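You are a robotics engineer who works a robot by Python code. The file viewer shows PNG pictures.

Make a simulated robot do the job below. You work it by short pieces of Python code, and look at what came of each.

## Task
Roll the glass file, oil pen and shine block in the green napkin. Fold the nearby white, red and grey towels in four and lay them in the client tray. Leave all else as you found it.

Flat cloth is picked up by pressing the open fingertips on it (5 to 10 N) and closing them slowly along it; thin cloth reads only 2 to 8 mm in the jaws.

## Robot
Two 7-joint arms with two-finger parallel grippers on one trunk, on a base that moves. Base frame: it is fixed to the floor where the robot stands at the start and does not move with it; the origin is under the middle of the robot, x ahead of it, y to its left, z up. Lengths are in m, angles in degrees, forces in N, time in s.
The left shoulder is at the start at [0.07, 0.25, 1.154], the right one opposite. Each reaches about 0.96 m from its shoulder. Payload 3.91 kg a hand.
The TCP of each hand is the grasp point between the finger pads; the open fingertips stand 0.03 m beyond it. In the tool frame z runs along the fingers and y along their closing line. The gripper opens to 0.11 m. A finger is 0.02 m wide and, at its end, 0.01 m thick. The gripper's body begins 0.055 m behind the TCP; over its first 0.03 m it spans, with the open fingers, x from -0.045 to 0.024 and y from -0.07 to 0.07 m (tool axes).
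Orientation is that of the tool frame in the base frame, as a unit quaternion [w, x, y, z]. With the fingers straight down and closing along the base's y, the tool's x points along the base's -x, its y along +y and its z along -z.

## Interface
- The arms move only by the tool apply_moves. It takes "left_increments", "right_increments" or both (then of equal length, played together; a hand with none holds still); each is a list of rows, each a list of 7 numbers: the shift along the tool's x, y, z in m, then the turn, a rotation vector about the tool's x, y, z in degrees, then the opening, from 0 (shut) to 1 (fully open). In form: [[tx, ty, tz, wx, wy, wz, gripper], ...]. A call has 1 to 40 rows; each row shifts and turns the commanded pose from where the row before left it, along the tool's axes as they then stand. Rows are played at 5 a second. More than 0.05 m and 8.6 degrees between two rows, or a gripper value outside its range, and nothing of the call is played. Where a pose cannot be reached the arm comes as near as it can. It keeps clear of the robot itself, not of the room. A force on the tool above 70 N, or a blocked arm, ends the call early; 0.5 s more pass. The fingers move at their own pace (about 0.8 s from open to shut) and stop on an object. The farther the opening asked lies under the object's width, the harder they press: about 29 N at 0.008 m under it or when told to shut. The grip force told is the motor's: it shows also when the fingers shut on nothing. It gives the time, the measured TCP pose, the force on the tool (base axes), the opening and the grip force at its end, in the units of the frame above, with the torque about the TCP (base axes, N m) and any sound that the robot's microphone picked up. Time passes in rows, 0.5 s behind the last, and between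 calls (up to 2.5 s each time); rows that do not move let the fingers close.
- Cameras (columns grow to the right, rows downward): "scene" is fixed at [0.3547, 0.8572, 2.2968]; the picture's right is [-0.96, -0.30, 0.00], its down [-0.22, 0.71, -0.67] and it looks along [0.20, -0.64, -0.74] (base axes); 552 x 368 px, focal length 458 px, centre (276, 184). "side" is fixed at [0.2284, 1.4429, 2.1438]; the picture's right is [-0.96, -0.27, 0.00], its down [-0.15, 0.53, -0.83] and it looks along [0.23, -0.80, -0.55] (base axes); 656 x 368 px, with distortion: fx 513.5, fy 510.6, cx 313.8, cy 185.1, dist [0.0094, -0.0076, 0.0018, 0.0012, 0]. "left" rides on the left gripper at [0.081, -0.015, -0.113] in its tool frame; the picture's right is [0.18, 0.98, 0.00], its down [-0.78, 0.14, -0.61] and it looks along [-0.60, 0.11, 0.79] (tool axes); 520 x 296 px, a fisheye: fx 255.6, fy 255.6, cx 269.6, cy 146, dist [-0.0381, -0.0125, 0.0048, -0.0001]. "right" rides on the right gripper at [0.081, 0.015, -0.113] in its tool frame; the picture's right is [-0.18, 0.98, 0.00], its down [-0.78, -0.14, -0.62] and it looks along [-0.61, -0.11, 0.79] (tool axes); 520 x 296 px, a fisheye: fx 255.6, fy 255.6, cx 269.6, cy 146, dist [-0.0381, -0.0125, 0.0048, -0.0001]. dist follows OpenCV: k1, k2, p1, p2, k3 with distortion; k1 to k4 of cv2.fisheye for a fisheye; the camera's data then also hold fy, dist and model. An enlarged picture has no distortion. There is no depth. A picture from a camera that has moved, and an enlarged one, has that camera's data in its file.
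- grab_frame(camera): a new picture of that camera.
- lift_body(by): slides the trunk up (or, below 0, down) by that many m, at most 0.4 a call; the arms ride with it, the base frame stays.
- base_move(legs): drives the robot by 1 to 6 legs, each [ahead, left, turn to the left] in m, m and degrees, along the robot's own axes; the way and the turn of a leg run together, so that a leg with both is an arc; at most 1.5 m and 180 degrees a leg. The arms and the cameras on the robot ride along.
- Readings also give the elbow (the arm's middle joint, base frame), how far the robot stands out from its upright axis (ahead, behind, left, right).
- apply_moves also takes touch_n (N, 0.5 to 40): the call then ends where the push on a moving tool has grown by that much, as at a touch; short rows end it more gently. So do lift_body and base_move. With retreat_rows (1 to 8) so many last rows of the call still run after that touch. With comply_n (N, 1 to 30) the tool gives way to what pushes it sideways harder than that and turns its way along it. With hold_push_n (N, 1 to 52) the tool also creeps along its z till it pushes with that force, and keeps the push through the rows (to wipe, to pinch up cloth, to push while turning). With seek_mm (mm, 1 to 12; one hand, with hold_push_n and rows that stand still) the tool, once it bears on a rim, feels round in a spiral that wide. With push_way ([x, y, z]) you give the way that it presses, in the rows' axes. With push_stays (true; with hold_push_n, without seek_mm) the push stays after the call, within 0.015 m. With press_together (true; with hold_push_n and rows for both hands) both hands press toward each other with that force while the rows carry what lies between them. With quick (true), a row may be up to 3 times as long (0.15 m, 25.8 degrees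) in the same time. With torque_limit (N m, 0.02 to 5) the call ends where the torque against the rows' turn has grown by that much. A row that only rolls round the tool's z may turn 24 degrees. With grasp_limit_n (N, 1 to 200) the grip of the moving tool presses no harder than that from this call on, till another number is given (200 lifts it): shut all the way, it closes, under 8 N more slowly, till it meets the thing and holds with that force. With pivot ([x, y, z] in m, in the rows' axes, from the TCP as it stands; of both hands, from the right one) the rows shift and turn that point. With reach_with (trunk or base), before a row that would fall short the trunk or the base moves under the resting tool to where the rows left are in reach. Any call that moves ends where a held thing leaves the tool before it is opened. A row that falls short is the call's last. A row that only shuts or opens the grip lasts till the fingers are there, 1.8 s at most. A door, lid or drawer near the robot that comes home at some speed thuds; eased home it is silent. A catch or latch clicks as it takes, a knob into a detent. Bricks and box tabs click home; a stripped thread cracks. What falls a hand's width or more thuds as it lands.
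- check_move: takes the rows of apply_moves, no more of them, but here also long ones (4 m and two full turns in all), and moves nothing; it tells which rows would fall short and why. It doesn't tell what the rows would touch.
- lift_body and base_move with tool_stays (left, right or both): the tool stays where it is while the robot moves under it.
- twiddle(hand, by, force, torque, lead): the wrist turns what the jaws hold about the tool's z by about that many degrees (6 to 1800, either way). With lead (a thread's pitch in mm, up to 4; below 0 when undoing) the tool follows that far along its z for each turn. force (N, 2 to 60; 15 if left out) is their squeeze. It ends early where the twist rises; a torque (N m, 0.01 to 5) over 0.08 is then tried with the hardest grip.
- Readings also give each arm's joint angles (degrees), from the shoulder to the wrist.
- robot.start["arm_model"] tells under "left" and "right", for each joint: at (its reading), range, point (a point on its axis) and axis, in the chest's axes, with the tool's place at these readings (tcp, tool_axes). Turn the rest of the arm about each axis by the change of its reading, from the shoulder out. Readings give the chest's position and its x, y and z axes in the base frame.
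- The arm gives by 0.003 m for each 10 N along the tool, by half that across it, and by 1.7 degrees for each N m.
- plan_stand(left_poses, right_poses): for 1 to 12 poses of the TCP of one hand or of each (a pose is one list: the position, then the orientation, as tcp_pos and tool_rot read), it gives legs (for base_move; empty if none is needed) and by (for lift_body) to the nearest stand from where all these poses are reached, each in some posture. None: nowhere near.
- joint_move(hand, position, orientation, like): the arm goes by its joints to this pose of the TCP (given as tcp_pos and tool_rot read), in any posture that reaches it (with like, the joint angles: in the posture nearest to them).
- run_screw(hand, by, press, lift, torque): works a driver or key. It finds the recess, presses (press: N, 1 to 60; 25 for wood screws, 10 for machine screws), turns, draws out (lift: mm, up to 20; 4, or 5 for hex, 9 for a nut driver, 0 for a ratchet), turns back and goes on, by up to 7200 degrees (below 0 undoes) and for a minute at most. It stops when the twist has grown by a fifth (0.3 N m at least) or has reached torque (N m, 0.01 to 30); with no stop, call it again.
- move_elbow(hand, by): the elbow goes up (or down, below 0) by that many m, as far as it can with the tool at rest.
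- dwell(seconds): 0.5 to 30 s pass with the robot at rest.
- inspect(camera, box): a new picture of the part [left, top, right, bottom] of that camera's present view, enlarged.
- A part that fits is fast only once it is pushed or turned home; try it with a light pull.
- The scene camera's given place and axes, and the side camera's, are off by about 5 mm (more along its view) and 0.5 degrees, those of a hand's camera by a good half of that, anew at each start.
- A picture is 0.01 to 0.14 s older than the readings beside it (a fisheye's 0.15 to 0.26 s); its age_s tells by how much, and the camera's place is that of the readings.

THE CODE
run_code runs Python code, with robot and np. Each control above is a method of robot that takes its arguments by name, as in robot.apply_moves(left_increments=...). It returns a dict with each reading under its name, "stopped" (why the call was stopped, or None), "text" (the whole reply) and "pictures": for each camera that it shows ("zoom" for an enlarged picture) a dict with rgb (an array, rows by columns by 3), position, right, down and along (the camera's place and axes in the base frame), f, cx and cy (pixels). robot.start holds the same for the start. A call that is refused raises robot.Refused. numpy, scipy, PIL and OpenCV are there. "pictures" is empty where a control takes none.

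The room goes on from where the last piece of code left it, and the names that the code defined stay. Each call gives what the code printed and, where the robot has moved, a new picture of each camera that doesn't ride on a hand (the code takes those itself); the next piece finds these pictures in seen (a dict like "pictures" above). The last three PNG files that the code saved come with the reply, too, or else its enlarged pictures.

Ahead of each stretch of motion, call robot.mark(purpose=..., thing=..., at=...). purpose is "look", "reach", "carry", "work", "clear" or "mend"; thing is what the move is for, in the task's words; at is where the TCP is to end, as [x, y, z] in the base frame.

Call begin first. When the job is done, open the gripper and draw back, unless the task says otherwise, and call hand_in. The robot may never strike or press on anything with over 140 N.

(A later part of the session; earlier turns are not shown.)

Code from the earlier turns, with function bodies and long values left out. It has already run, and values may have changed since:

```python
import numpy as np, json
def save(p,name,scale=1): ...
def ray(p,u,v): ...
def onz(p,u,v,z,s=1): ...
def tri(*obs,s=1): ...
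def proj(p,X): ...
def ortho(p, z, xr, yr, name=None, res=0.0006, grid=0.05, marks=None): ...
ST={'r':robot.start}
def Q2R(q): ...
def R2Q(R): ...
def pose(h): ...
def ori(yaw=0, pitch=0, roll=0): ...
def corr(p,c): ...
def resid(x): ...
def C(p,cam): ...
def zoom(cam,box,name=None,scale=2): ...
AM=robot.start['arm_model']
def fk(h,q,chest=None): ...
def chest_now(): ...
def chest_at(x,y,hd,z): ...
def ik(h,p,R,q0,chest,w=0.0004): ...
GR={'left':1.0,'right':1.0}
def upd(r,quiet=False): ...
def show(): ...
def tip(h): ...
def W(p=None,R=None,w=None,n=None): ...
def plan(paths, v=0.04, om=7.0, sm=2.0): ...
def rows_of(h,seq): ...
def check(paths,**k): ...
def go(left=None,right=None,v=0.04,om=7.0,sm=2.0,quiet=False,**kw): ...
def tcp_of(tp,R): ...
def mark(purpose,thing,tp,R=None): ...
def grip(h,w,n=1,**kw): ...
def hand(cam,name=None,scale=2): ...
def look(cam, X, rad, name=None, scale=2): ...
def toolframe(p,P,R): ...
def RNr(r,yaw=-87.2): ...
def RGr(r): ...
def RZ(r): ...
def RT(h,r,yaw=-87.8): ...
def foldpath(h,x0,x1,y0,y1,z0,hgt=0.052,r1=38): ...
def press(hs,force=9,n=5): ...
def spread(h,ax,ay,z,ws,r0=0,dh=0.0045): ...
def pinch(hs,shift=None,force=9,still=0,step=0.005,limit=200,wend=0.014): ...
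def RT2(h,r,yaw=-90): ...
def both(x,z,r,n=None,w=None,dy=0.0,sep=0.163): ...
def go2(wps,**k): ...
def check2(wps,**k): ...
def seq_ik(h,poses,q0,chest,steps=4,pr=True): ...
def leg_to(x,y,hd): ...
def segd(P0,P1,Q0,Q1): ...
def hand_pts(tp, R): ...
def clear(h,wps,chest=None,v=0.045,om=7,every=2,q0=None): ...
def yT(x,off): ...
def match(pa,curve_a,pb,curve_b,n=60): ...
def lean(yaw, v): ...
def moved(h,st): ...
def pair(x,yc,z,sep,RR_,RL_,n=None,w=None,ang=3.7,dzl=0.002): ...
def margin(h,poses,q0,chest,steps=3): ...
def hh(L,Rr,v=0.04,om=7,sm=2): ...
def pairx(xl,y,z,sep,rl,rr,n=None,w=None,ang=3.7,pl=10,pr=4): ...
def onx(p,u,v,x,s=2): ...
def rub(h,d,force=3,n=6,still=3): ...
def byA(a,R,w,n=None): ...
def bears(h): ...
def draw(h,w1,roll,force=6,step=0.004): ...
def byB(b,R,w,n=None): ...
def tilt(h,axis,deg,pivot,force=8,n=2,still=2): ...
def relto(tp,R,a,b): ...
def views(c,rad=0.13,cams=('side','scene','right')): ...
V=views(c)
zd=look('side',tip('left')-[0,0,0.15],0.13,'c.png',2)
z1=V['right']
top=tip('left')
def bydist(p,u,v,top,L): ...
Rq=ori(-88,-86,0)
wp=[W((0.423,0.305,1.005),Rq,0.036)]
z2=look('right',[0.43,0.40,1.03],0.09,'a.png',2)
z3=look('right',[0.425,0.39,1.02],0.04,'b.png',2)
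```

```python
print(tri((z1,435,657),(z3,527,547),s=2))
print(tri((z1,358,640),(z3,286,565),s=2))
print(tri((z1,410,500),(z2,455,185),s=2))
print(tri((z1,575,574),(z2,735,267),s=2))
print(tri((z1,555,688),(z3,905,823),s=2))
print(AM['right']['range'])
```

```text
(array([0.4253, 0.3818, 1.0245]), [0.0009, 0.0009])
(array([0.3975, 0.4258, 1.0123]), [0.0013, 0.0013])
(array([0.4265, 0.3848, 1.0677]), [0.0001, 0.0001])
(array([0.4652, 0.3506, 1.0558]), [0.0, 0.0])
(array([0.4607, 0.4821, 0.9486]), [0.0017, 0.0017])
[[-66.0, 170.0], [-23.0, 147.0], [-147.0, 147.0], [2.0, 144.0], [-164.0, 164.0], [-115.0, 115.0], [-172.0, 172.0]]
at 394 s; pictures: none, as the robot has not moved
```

```python
Rq=ori(-85,-84,0)
wp=[W((0.4205,0.36,1.034),Rq,0.038),W((0.417,0.403,1.033),Rq,0.038,3)]
clear('right',wp)
go(right=wp,v=0.025)
z3=look('right',tip('right'),0.06,'a.png',2)
```

```text
end q [  98.   72. -125.  133.   49.   17. -158.] joint margin 1.0
   nozzle (np.float64(0.079), 'fore', 2, array([ 0.373, -0.186,  1.207]))
   lotion (np.float64(0.136), 'fore', 0, array([ 0.324, -0.221,  1.187]))
   shelf (np.float64(0.234), 'hand', 6, array([ 0.406, -0.157,  1.197]))
   plant (np.float64(0.331), 'upper', 6, array([ 0.406, -0.157,  1.197]))
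   roll (np.float64(0.233), 'hand', 6, array([ 0.406, -0.157,  1.197]))
   counter (np.float64(0.109), 'hand', 0, array([ 0.324, -0.221,  1.187]))
   chest (np.float64(0.272), 'hand', 6, array([ 0.406, -0.157,  1.197]))
   rim (np.float64(0.213), 'fore', 0, array([ 0.324, -0.221,  1.187]))
t 395.7 stopped None base [-0.0478, 0.3241, 24.5] chest z 1.1901
left tip [0.4598 0.4199 1.2   ] z [ 0.44 -0.44 -0.79] y [ 0.7   0.71 -0.  ] F [0.8, -0.2, -0.3] w 0.0029 gf 28.7 q [102.6, 18.9, -75.1, 107.4, 92.6, -68.9, 23.8] elb [0.2061, 0.8392, 1.2789]
right tip [0.4164 0.4026 1.0342] z [-0.09  0.99 -0.1 ] y [ 1.    0.09 -0.  ] F [0.1, 0.1, 0.1] w 0.0371 gf 0.0 q [88.0, 73.9, -113.5, 133.2, 37.4, 14.4, -147.7] elb [0.3941, -0.164, 1.1779]
  > right joints allow a turn about the tool's z of: [340.0, -130.0]
at 396 s; pictures: scene, side, a.png
```

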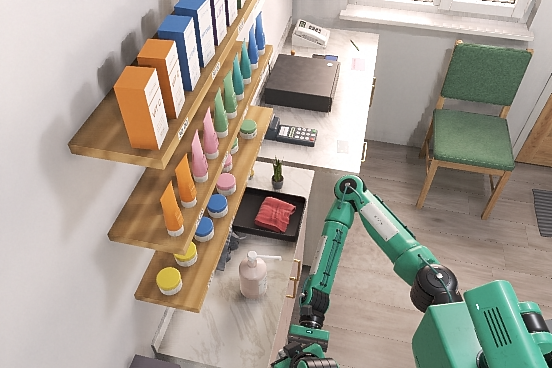

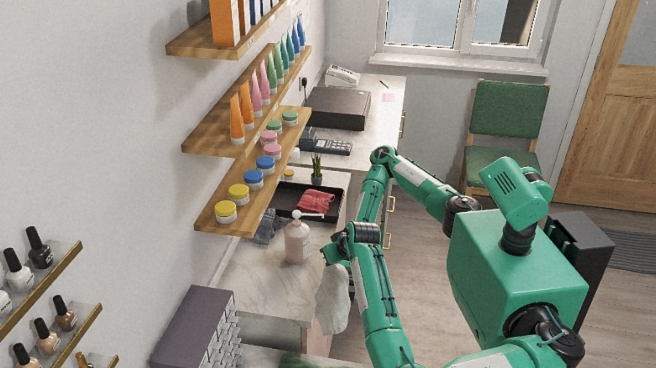

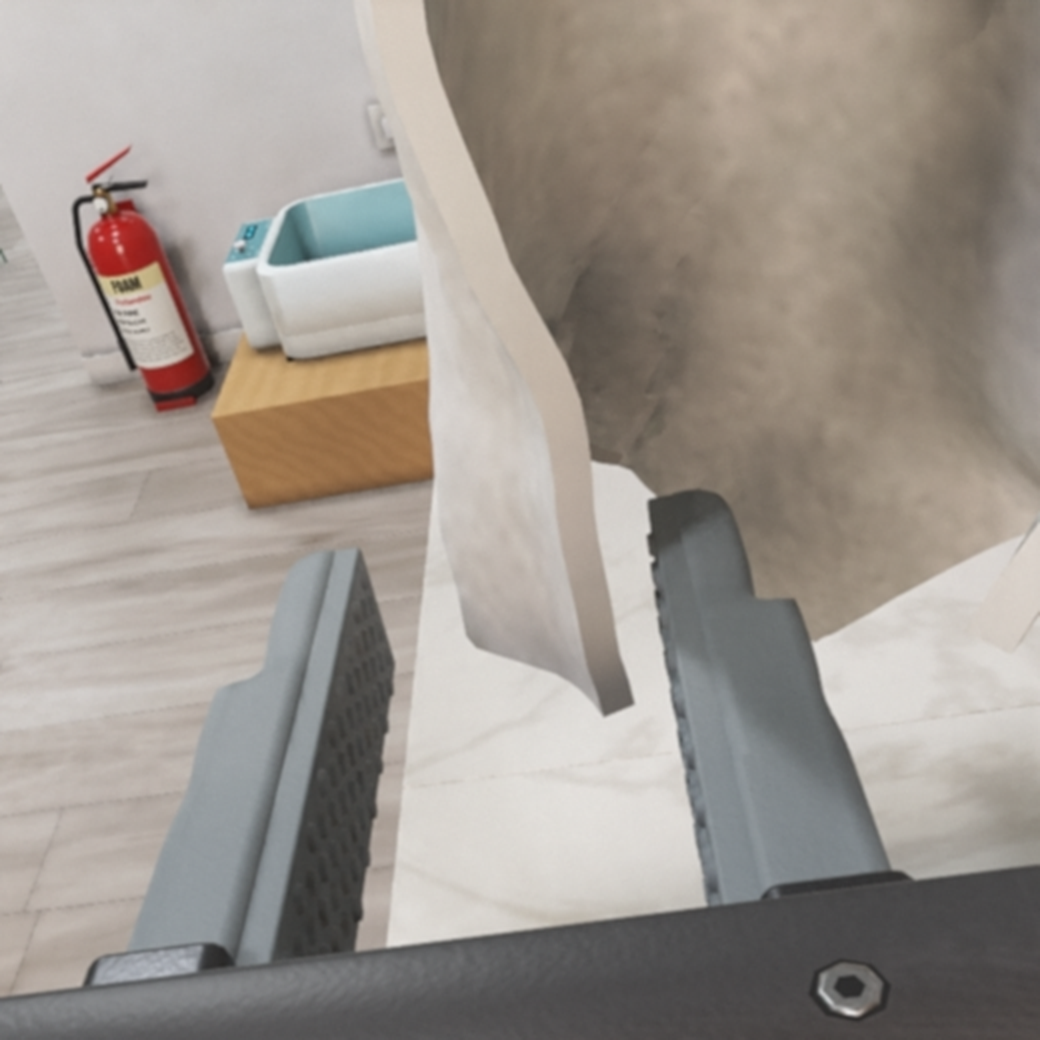

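```python
X,e=tri((z2,500,468),(z3,618,710),s=2);print(X,e,pose('right')[1].inv().apply(X-tip('right')))
X,e=tri((z1,435,657),(z3,618,710),s=2);print(X,e,pose('right')[1].inv().apply(X-tip('right')))
Rr=[W((0.43,0.39,1.10),ori(-86,-65,0)),W((0.45,0.345,1.175),ori(-86,-35,0))]
L=[W((0.45,0.48,1.18),ori(-52,48,0)),W((0.44,0.455,1.08),ori(-62,62,0))]
check({'left':L,'right':Rr},v=0.03);clear('right',Rr);clear('left',L);hh(L,Rr)
```

```text
[0.4274 0.3836 1.0241] [0.0012, 0.0012] [-0.012   0.0092 -0.0188]
[0.4263 0.3845 1.0232] [0.0022, 0.0022] [-0.0128  0.0082 -0.0177]
10 rows: every row is in reach
end q [ 161.   54. -146.  126.  -40.   47.  -28.] joint margin 0.0
   nozzle (np.float64(0.08), 'fore', 0, array([ 0.398, -0.165,  1.187]))
   lotion (np.float64(0.151), 'fore', 0, array([ 0.398, -0.165,  1.187]))
   shelf (np.float64(0.192), 'hand', 9, array([ 0.339, -0.127,  1.413]))
   plant (np.float64(0.331), 'upper', 0, array([ 0.398, -0.165,  1.187]))
   roll (np.float64(0.24), 'hand', 0, array([ 0.398, -0.165,  1.187]))
   counter (np.float64(0.137), 'hand', 0, array([ 0.398, -0.165,  1.187]))
   chest (np.float64(0.273), 'hand', 0, array([ 0.398, -0.165,  1.187]))
   rim (np.float64(0.236), 'fore', 0, array([ 0.398, -0.165,  1.187]))
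end q [ 74.  35. -73. 117.  92. -41. -11.] joint margin 27.0
   nozzle (np.float64(0.365), 'hand', 0, array([0.201, 0.847, 1.27 ]))
   lotion (np.float64(0.378), 'hand', 6, array([0.123, 0.91 , 1.104]))
   shelf (np.float64(0.234), 'hand', 0, array([0.201, 0.847, 1.27 ]))
   plant (np.float64(0.83), 'hand', 0, array([0.201, 0.847, 1.27 ]))
   roll (np.float64(0.259), 'hand', 6, array([0.123, 0.91 , 1.104]))
   counter (np.float64(0.224), 'hand', 6, array([0.123, 0.91 , 1.104]))
   chest (np.float64(0.267), 'hand', 6, array([0.123, 0.91 , 1.104]))
   rim (np.float64(0.61), 'hand', 6, array([0.123, 0.91 , 1.104]))
hand-hand clearance (np.float64(0.082), 5)
at 396 s; pictures: scene, side
```

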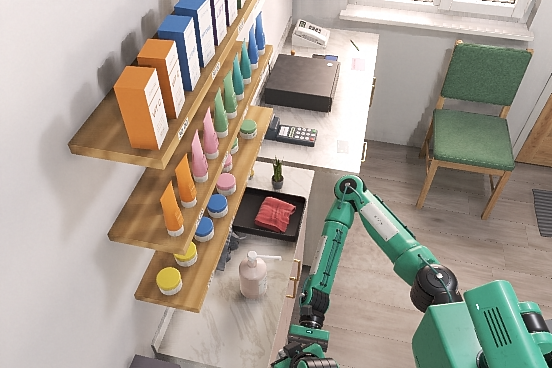

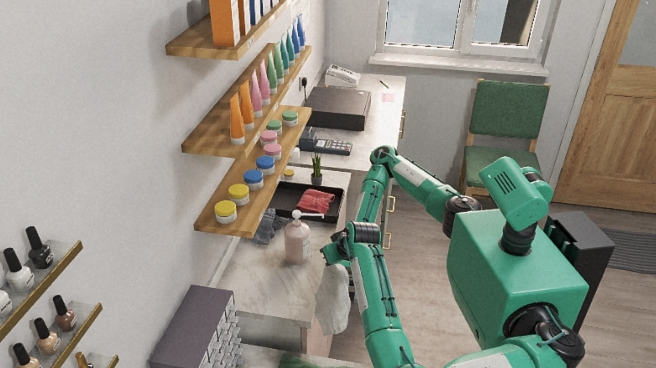

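```python
g=GR['right']
r=robot.apply_moves(right_increments=[[0,0.002,0.001,0,0,0,g*0.6],[0,0.002,0.001,0,0,0,g*0.3],[0,0,0,0,0,0,0],[0,0,0,0,0,0,0]],grasp_limit_n=200);GR['right']=0.0;upd(r)
z3=look('right',tip('right'),0.06,'a.png',2)
if 0.0015<ST['r']['right_gripper_width']<0.007:
    mark('mend','white towel',(0.45,0.345,1.175),ori(-86,-35,0))
    go(left=L,right=Rr,v=0.03)
    V=views(np.array([0.45,0.38,1.06]),0.15,('side','scene','left'))
```

```text
t 401.9 stopped None base [-0.0478, 0.3241, 24.5] chest z 1.1901
left tip [0.4599 0.42   1.1999] z [ 0.44 -0.44 -0.79] y [ 0.7   0.71 -0.  ] F [0.9, 0.0, -0.3] w 0.0029 gf 28.6 q [102.6, 18.9, -75.1, 107.4, 92.6, -68.9, 23.8] elb [0.2061, 0.8392, 1.2789]
right tip [0.4207 0.4053 1.0335] z [-0.09  0.99 -0.1 ] y [ 1.    0.09 -0.  ] F [0.4, 0.0, 0.1] w 0.0036 gf 10.4 q [88.0, 73.3, -113.4, 132.4, 37.4, 14.8, -147.2] elb [0.397, -0.161, 1.1779]
  > right joints allow a turn about the tool's z of: [340.0, -130.0]
t 404.6 stopped None base [-0.0478, 0.3241, 24.5] chest z 1.1888
left tip [0.4399 0.4542 1.0825] z [ 0.41 -0.79 -0.46] y [ 0.88  0.47 -0.  ] F [1.2, -5.2, 6.3] w 0.003 gf 29.0 q [73.8, 34.5, -71.9, 117.3, 91.4, -41.4, -10.5] elb [0.1231, 0.9101, 1.0999]
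right tip [0.4489 0.3464 1.1727] z [-0.04  0.57 -0.82] y [ 1.    0.07 -0.  ] F [-0.8, 4.8, -6.6] w 0.0036 gf 10.3 q [151.8, 60.9, -132.5, 126.3, -49.6, 53.8, -19.6] elb [0.3618, -0.1381, 1.3649]
  > left joints allow a turn about the tool's z of: [160.0, -180.0]
  > right joints allow a turn about the tool's z of: [200.0, -160.0]
at 407 s; pictures: scene, side, a.png, b.png, c.png
```

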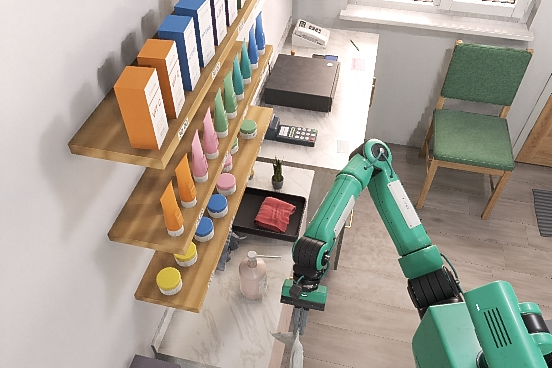

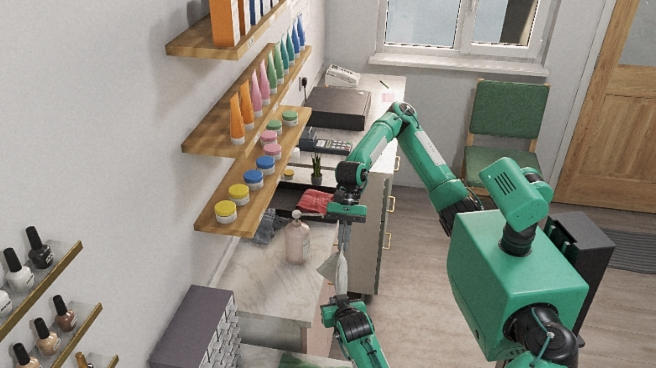

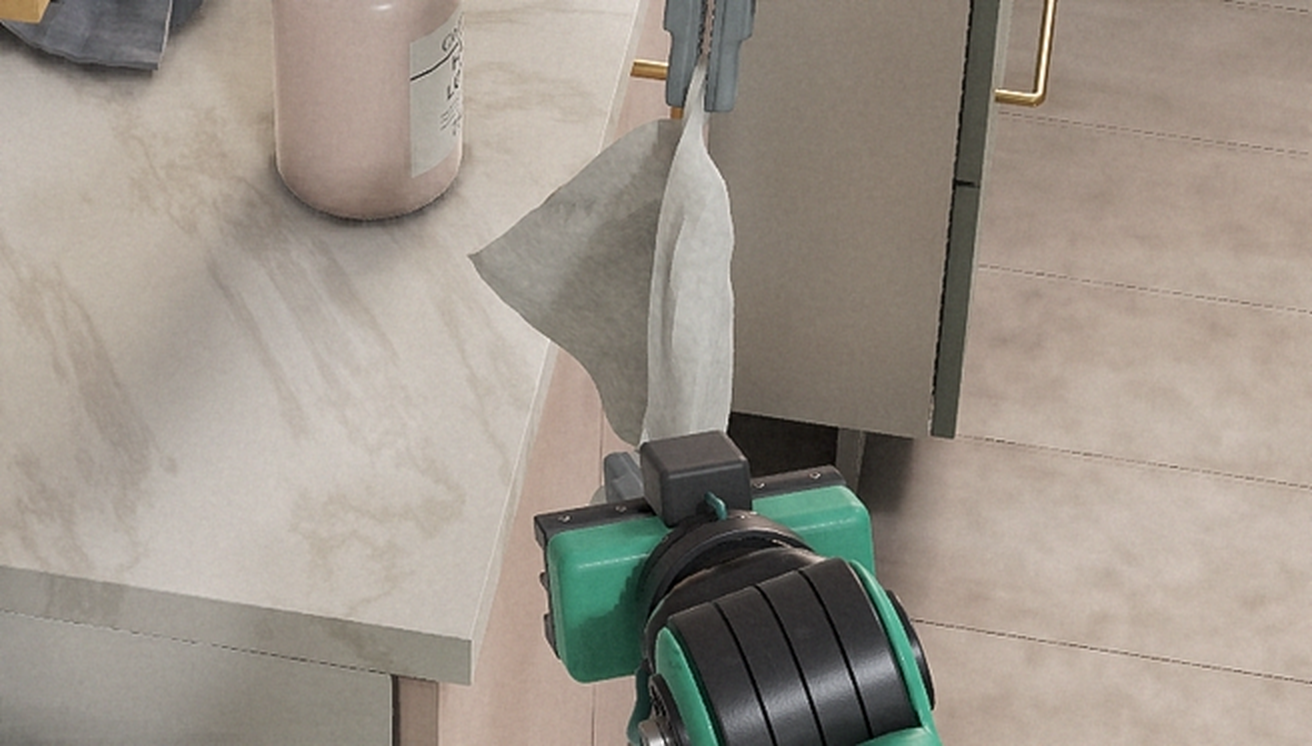

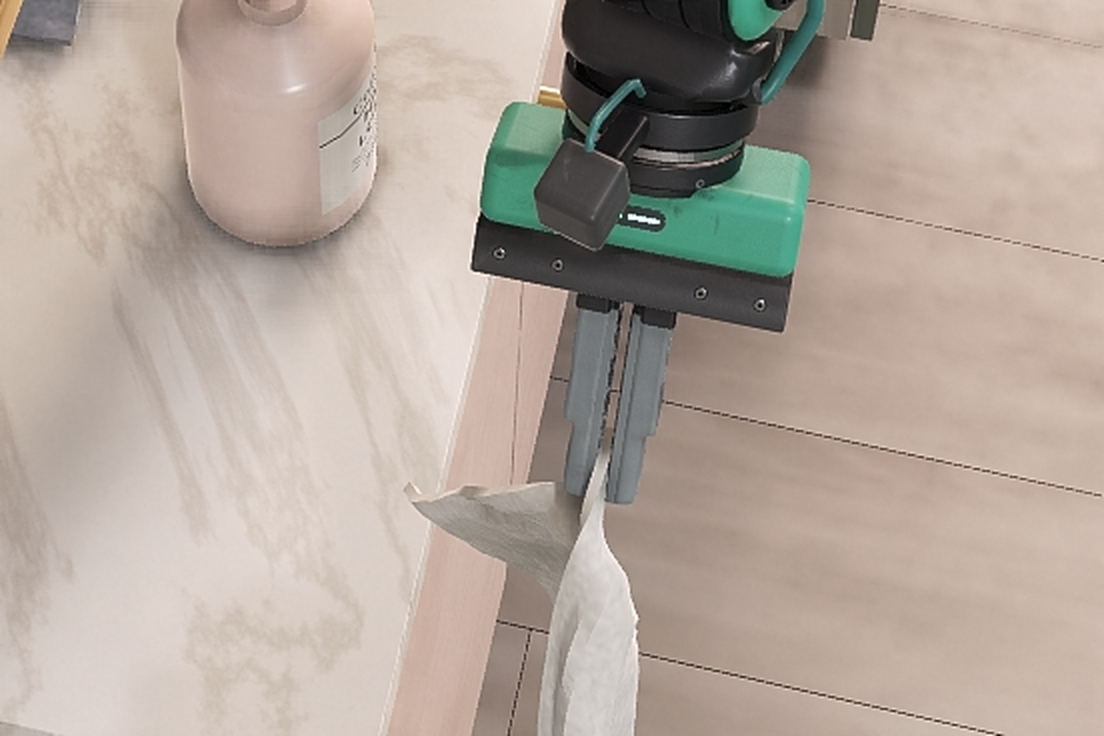

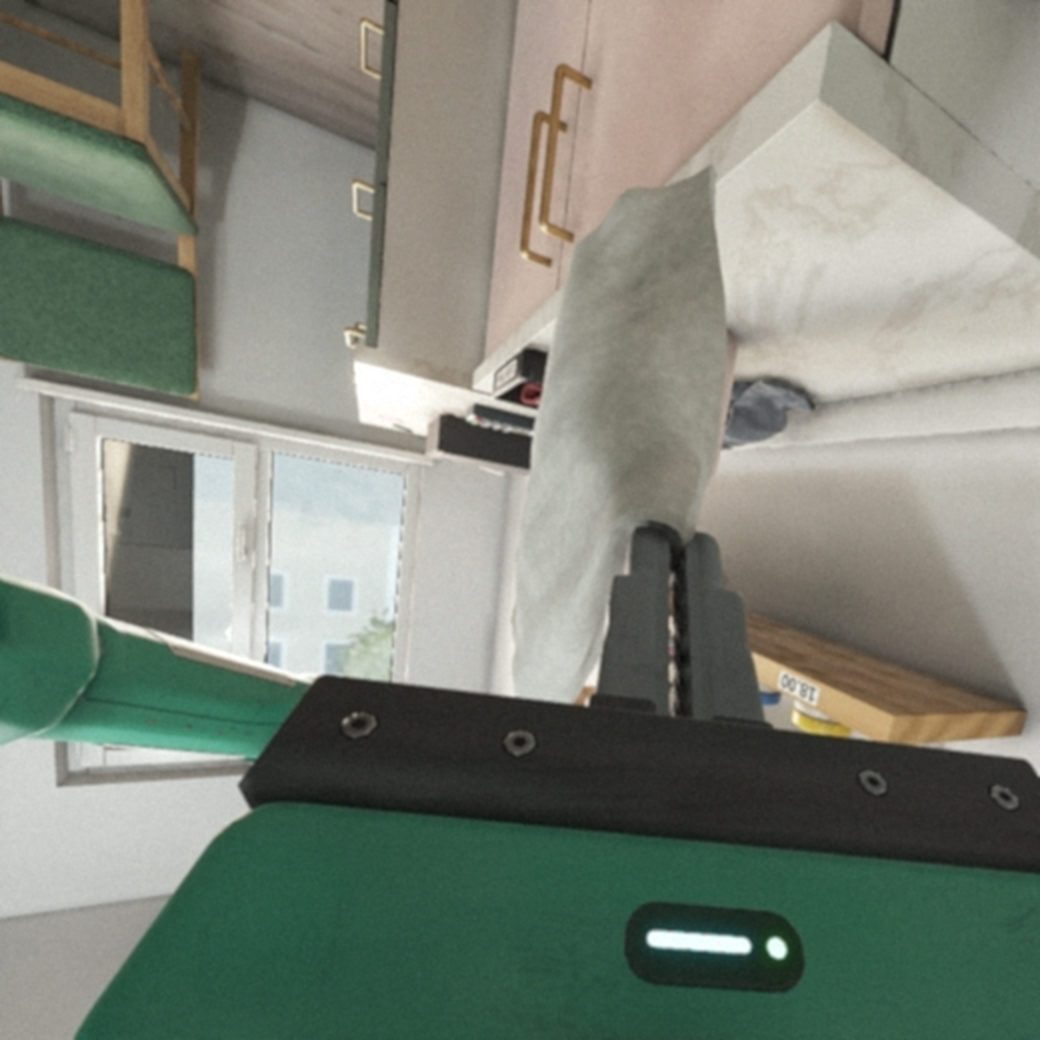

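```python
L=[W((0.441,0.451,1.085),None,0.022,3),W((0.435,0.47,1.06),ori(-66,70,0),0.04),W((0.43,0.45,1.02),ori(-72,76,0),0.04)]
Rr=[W(n=3),W((0.452,0.32,1.18),ori(-86,-32,0)),W((0.455,0.285,1.19),ori(-86,-28,0))]
mark('mend','white towel',(0.43,0.45,1.02),ori(-72,76,0))
go(left=L,right=Rr,v=0.025)
V=views(np.array([0.455,0.31,1.04]),0.14,('side','scene','left'))
```

```text
t 409.5 stopped None base [-0.0478, 0.3241, 24.5] chest z 1.1896
left tip [0.4301 0.4523 1.0177] z [ 0.3  -0.92 -0.26] y [ 0.95  0.31 -0.  ] F [0.9, 0.0, 0.1] w 0.0406 gf 0.1 q [55.3, 34.0, -65.4, 111.3, 110.7, -39.2, -46.9] elb [0.0851, 0.891, 1.0021]
right tip [0.4555 0.2836 1.1923] z [-0.03  0.47 -0.88] y [1.   0.07 0.  ] F [0.1, 0.0, -0.3] w 0.0036 gf 10.3 q [147.7, 69.7, -120.8, 124.4, -53.0, 72.7, -18.2] elb [0.357, -0.17, 1.315]
  > left joints allow a turn about the tool's z of: [130.0, -260.0]
  > right joints allow a turn about the tool's z of: [200.0, -160.0]
at 412 s; pictures: scene, side, a.png, b.png, c.png
```

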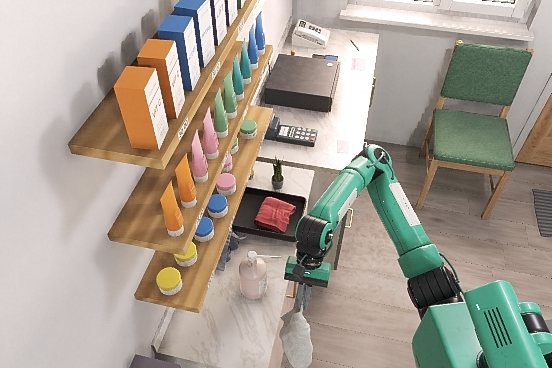

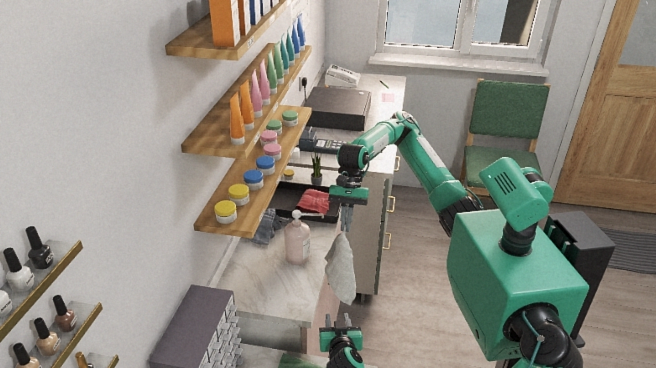

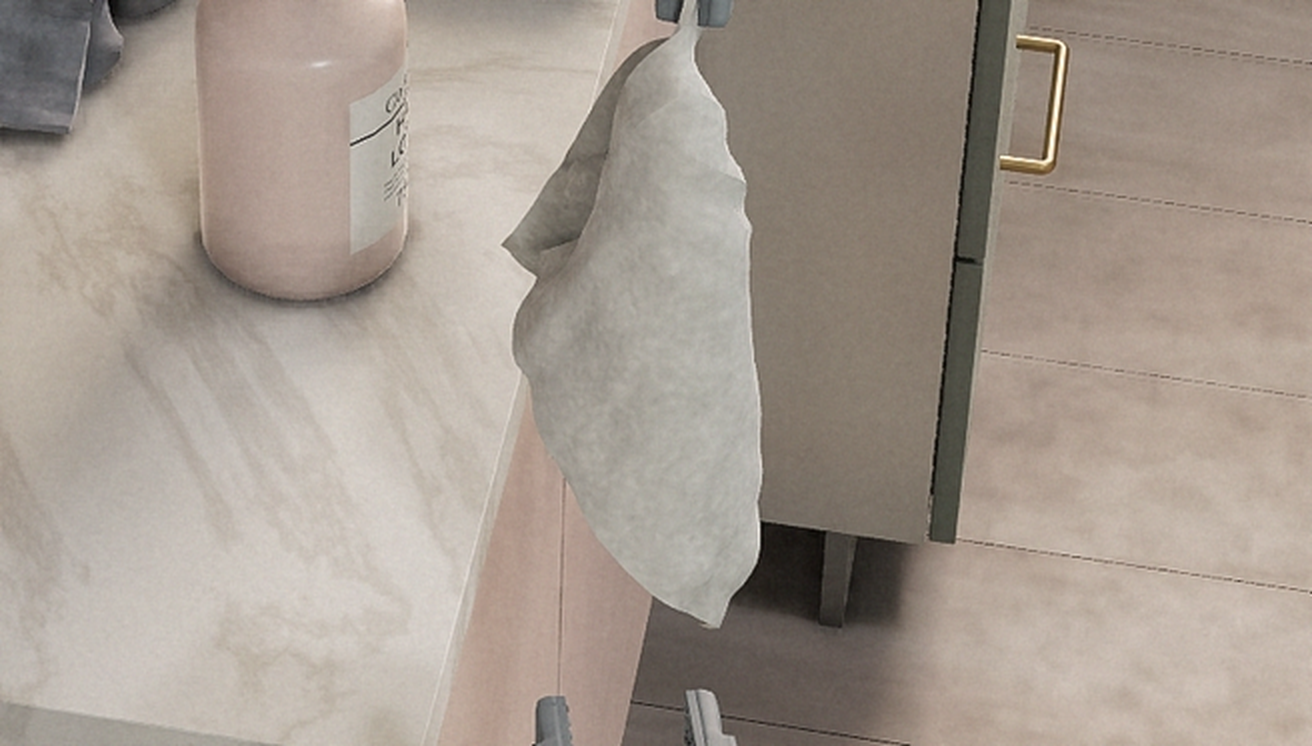

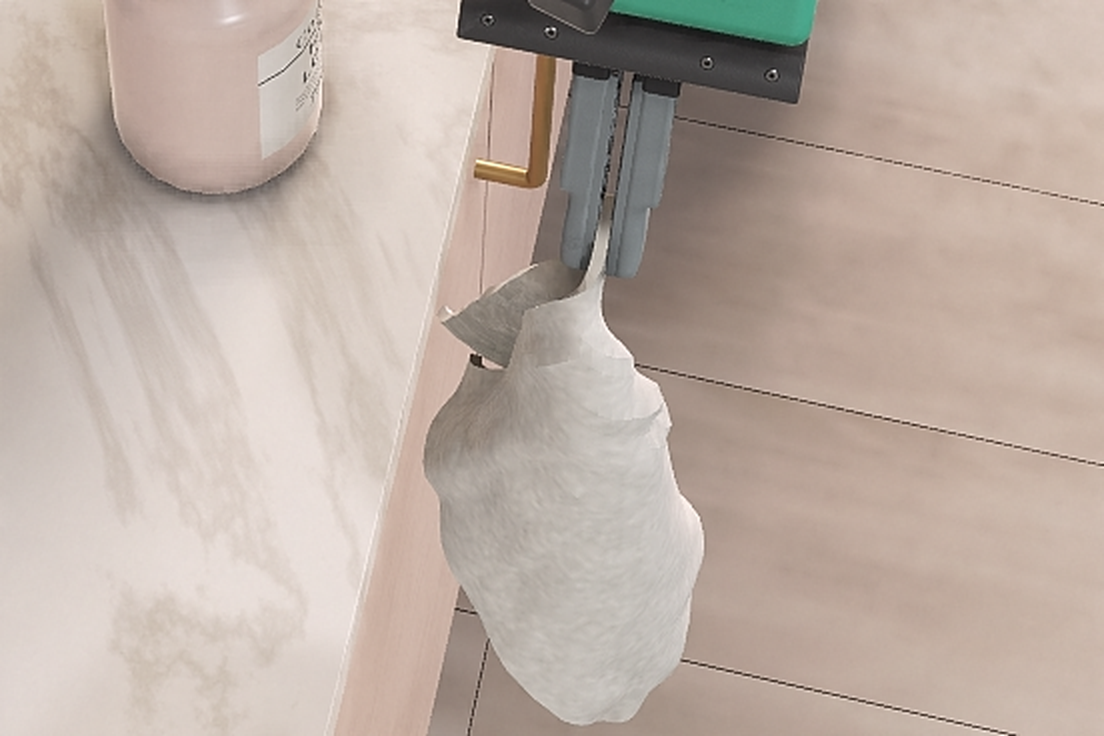

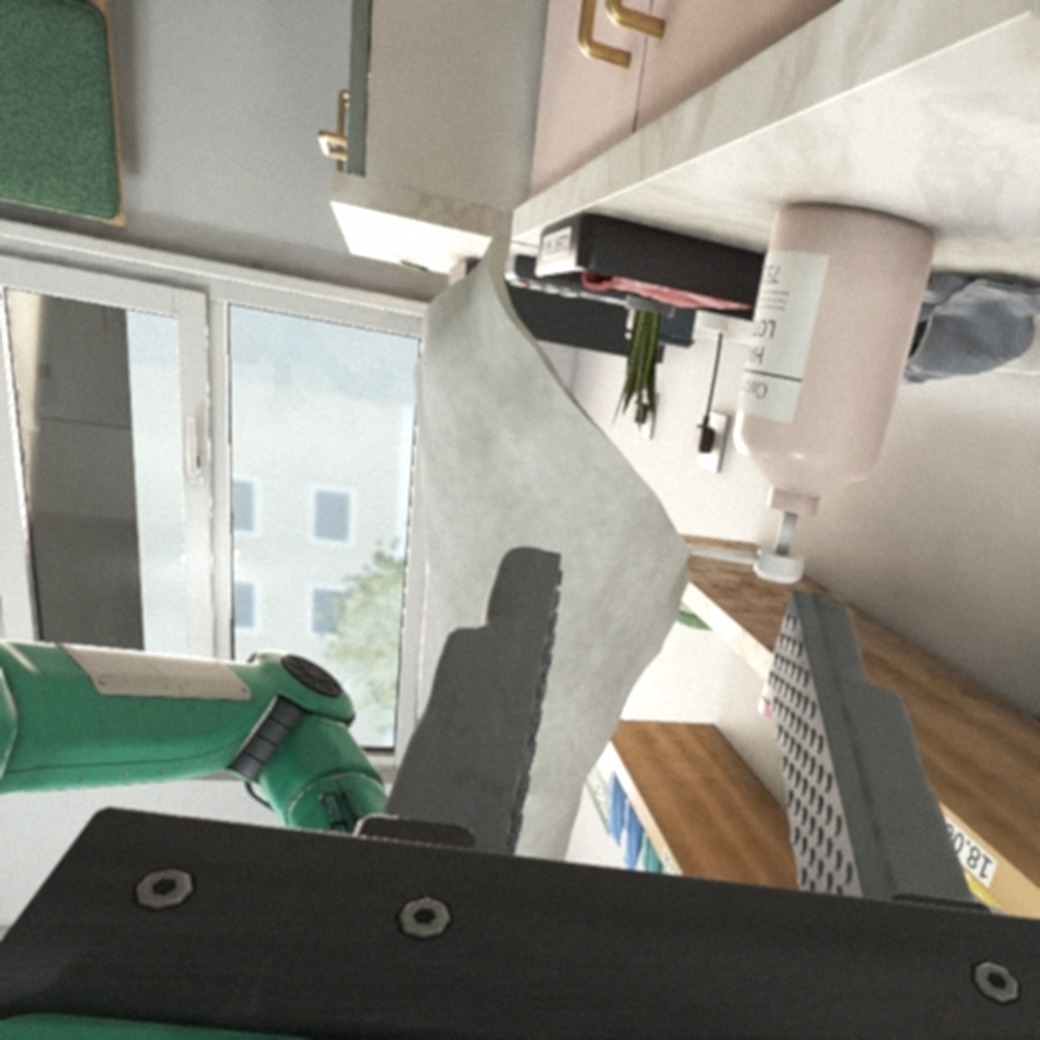

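```python
zr=look('right',[0.45,0.27,1.06],0.11,'a.png',2)
print(tri((V['side'],503,245),(V['scene'],442,315),s=2))
print(tri((V['side'],715,625),(V['left'],497,240),s=2))
```

```text
(array([0.5268, 0.2398, 1.0295]), [0.0069, 0.0069])
(array([0.418 , 0.3448, 0.956 ]), [0.0042, 0.0042])
at 415 s; pictures: a.png
```

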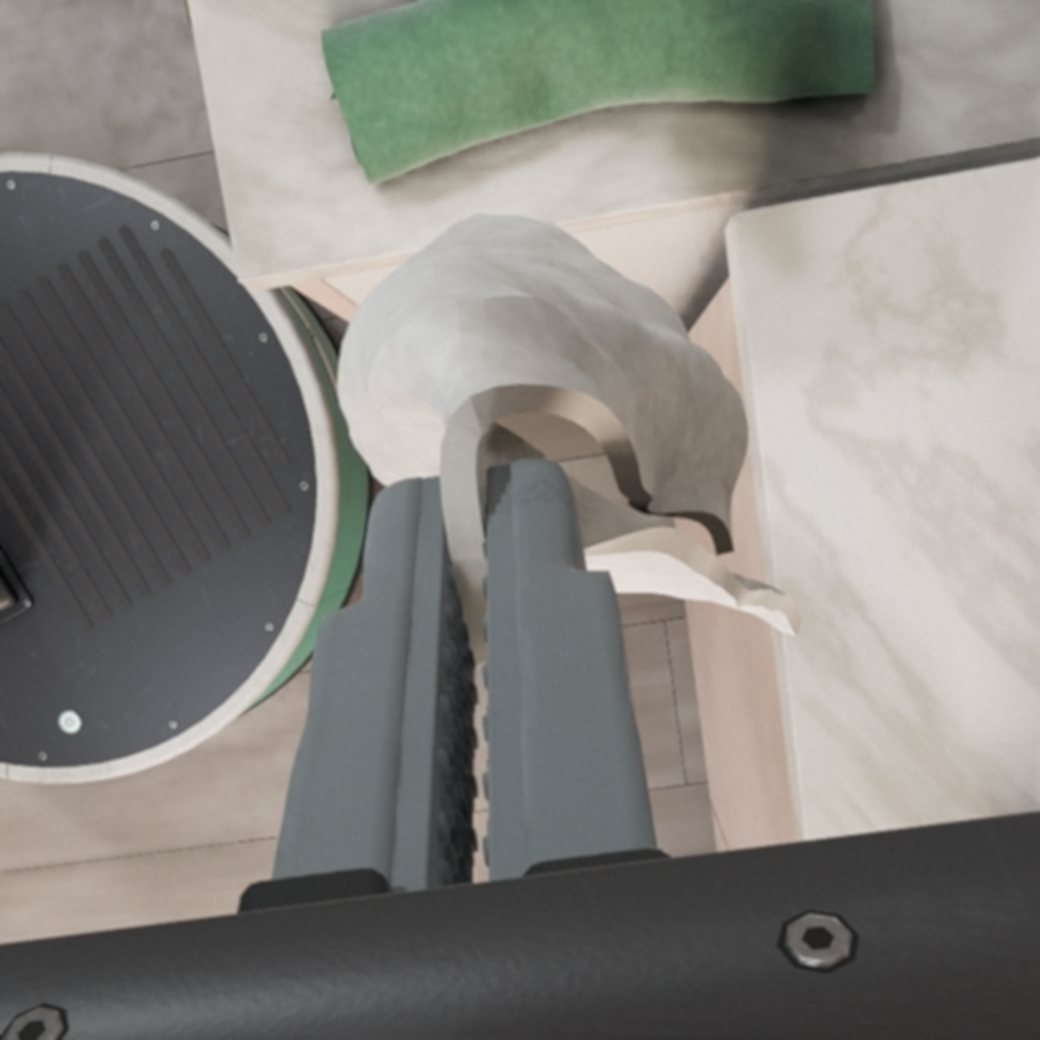

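```python
Rr=[W((0.455,0.28,1.19),ori(-30,-5,0)),W((0.455,0.275,1.19),ori(10,12,0)),W((0.455,0.27,1.19),ori(45,22,0))]
check({'right':Rr});clear('right',Rr)
```

```text
22 rows: every row is in reach
end q [ 139.   66. -105.  131.  -71.   84. -136.] joint margin 13.0
   nozzle (np.float64(0.207), 'hand', 0, array([ 0.361, -0.168,  1.319]))
   lotion (np.float64(0.266), 'hand', 0, array([ 0.361, -0.168,  1.319]))
   shelf (np.float64(0.184), 'hand', 4, array([ 0.382, -0.134,  1.347]))
   plant (np.float64(0.413), 'upper', 20, array([ 0.381, -0.149,  1.323]))
   roll (np.float64(0.428), 'hand', 8, array([ 0.399, -0.098,  1.372]))
   counter (np.float64(0.314), 'hand', 21, array([ 0.38 , -0.151,  1.32 ]))
   chest (np.float64(0.351), 'hand', 8, array([ 0.399, -0.098,  1.372]))
   rim (np.float64(0.382), 'upper', 20, array([ 0.381, -0.149,  1.323]))
at 416 s; pictures: scene, side
```

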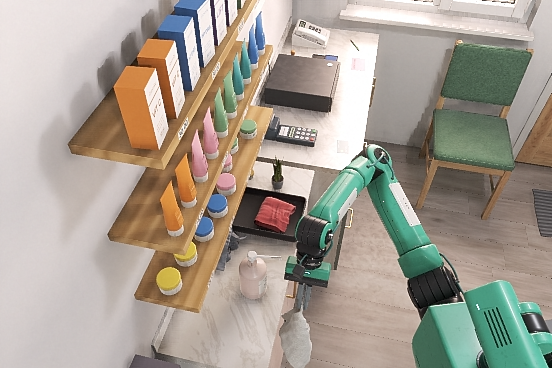

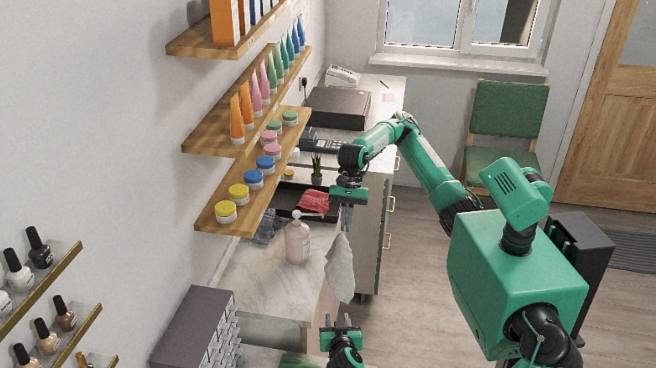

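```python
Rr=[W((0.455,0.28,1.19),ori(-35,0,0)),W((0.455,0.275,1.19),ori(15,25,0))]
mark('mend','white towel',(0.455,0.275,1.19),ori(15,25,0))
go(right=Rr,om=8)
V=views(np.array([0.455,0.30,1.04]),0.13,('side','scene','left'))
```

```text
t 419.6 stopped None base [-0.0478, 0.3241, 24.5] chest z 1.1891
left tip [0.4301 0.4526 1.0178] z [ 0.3  -0.92 -0.26] y [ 0.95  0.31 -0.  ] F [0.9, 0.0, 0.1] w 0.0406 gf 0.0 q [55.4, 34.0, -65.4, 111.3, 110.7, -39.2, -46.8] elb [0.0851, 0.891, 1.0021]
right tip [0.4546 0.2751 1.1899] z [ 0.41  0.11 -0.91] y [-0.26  0.97 -0.  ] F [0.2, 0.0, -0.1] w 0.0035 gf 9.3 q [143.9, 58.8, -109.4, 134.3, -76.8, 88.1, -99.1] elb [0.383, -0.1182, 1.3661]
  > right joints allow a turn about the tool's z of: [270.0, -70.0]
at 422 s; pictures: scene, side, a.png, b.png, c.png
```

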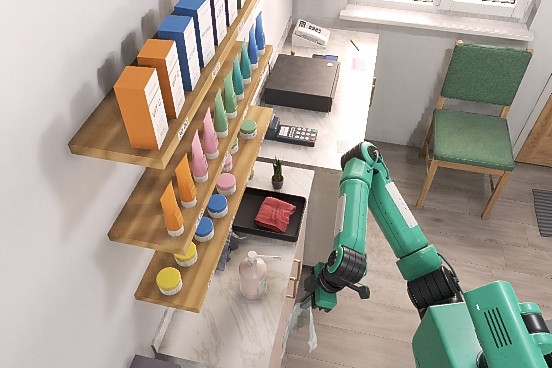

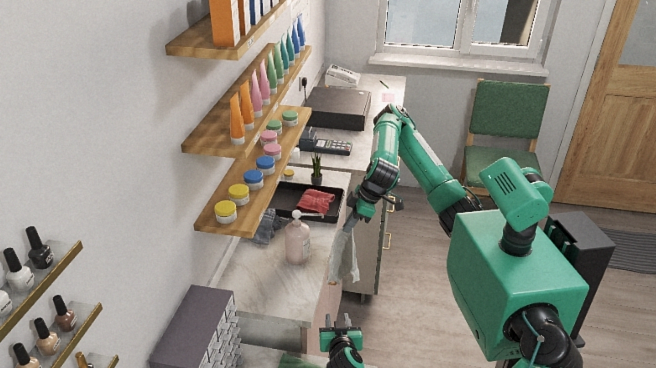

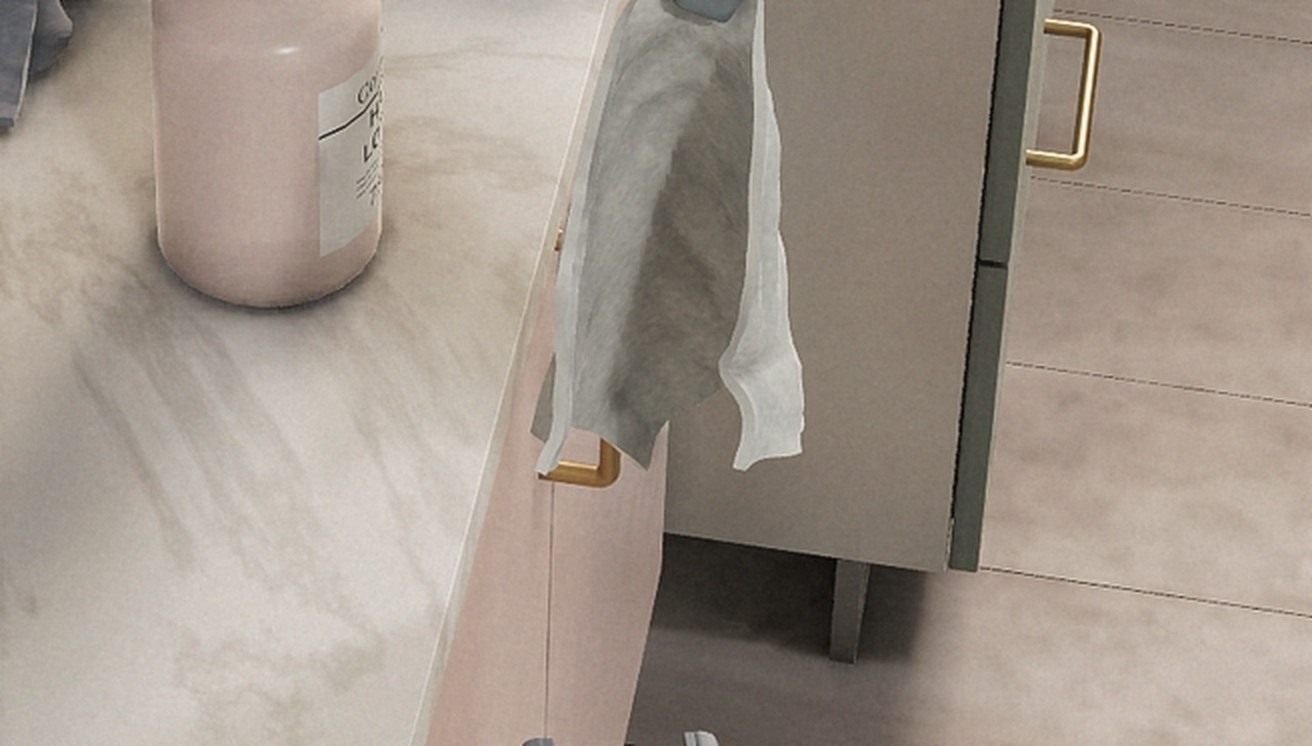

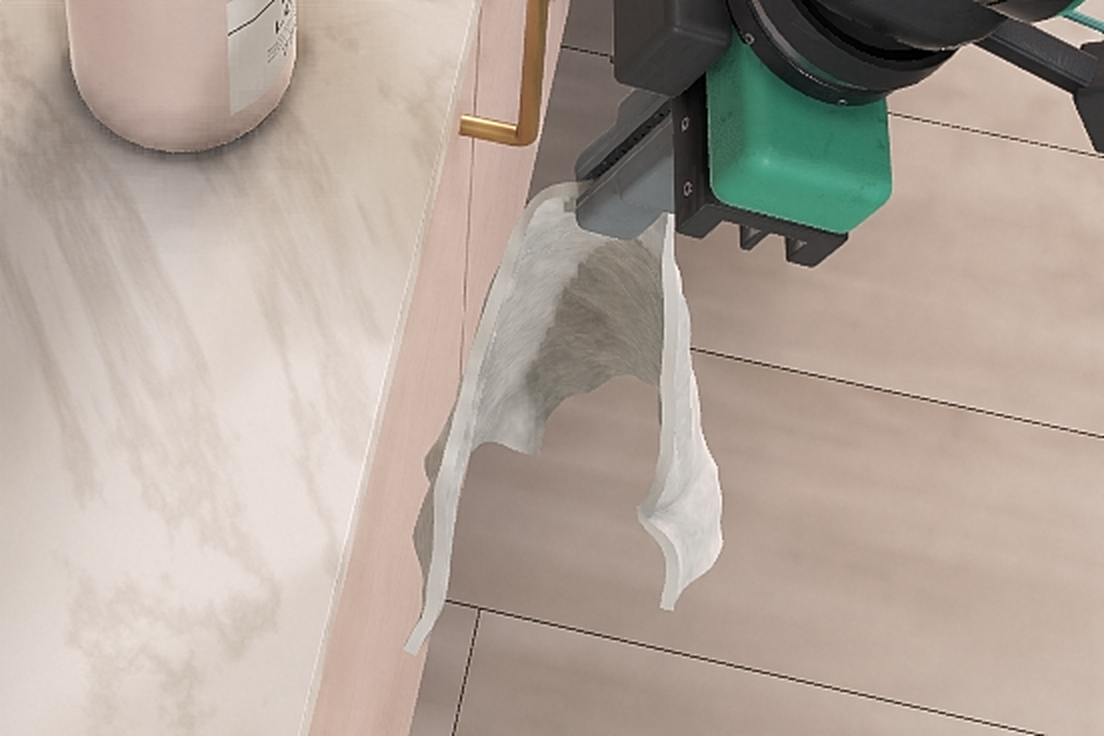

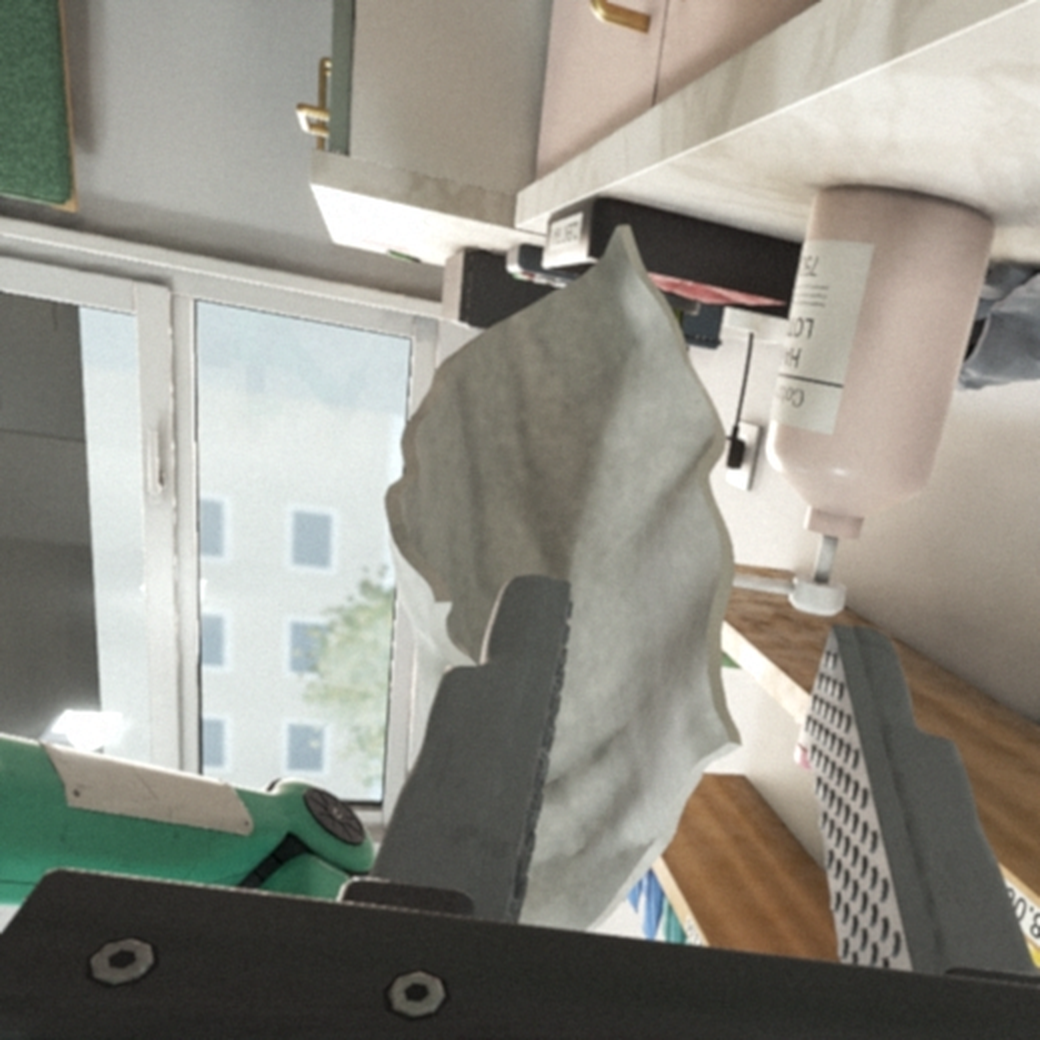

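```python
V=dict(side=look('side',[0.43,0.33,1.02],0.06,'a.png',2),scene=look('scene',[0.43,0.33,1.02],0.06,'b.png',2),left=look('left',[0.425,0.33,1.01],0.06,'c.png',2))
```

```text
at 423 s; pictures: a.png, b.png, c.png
```

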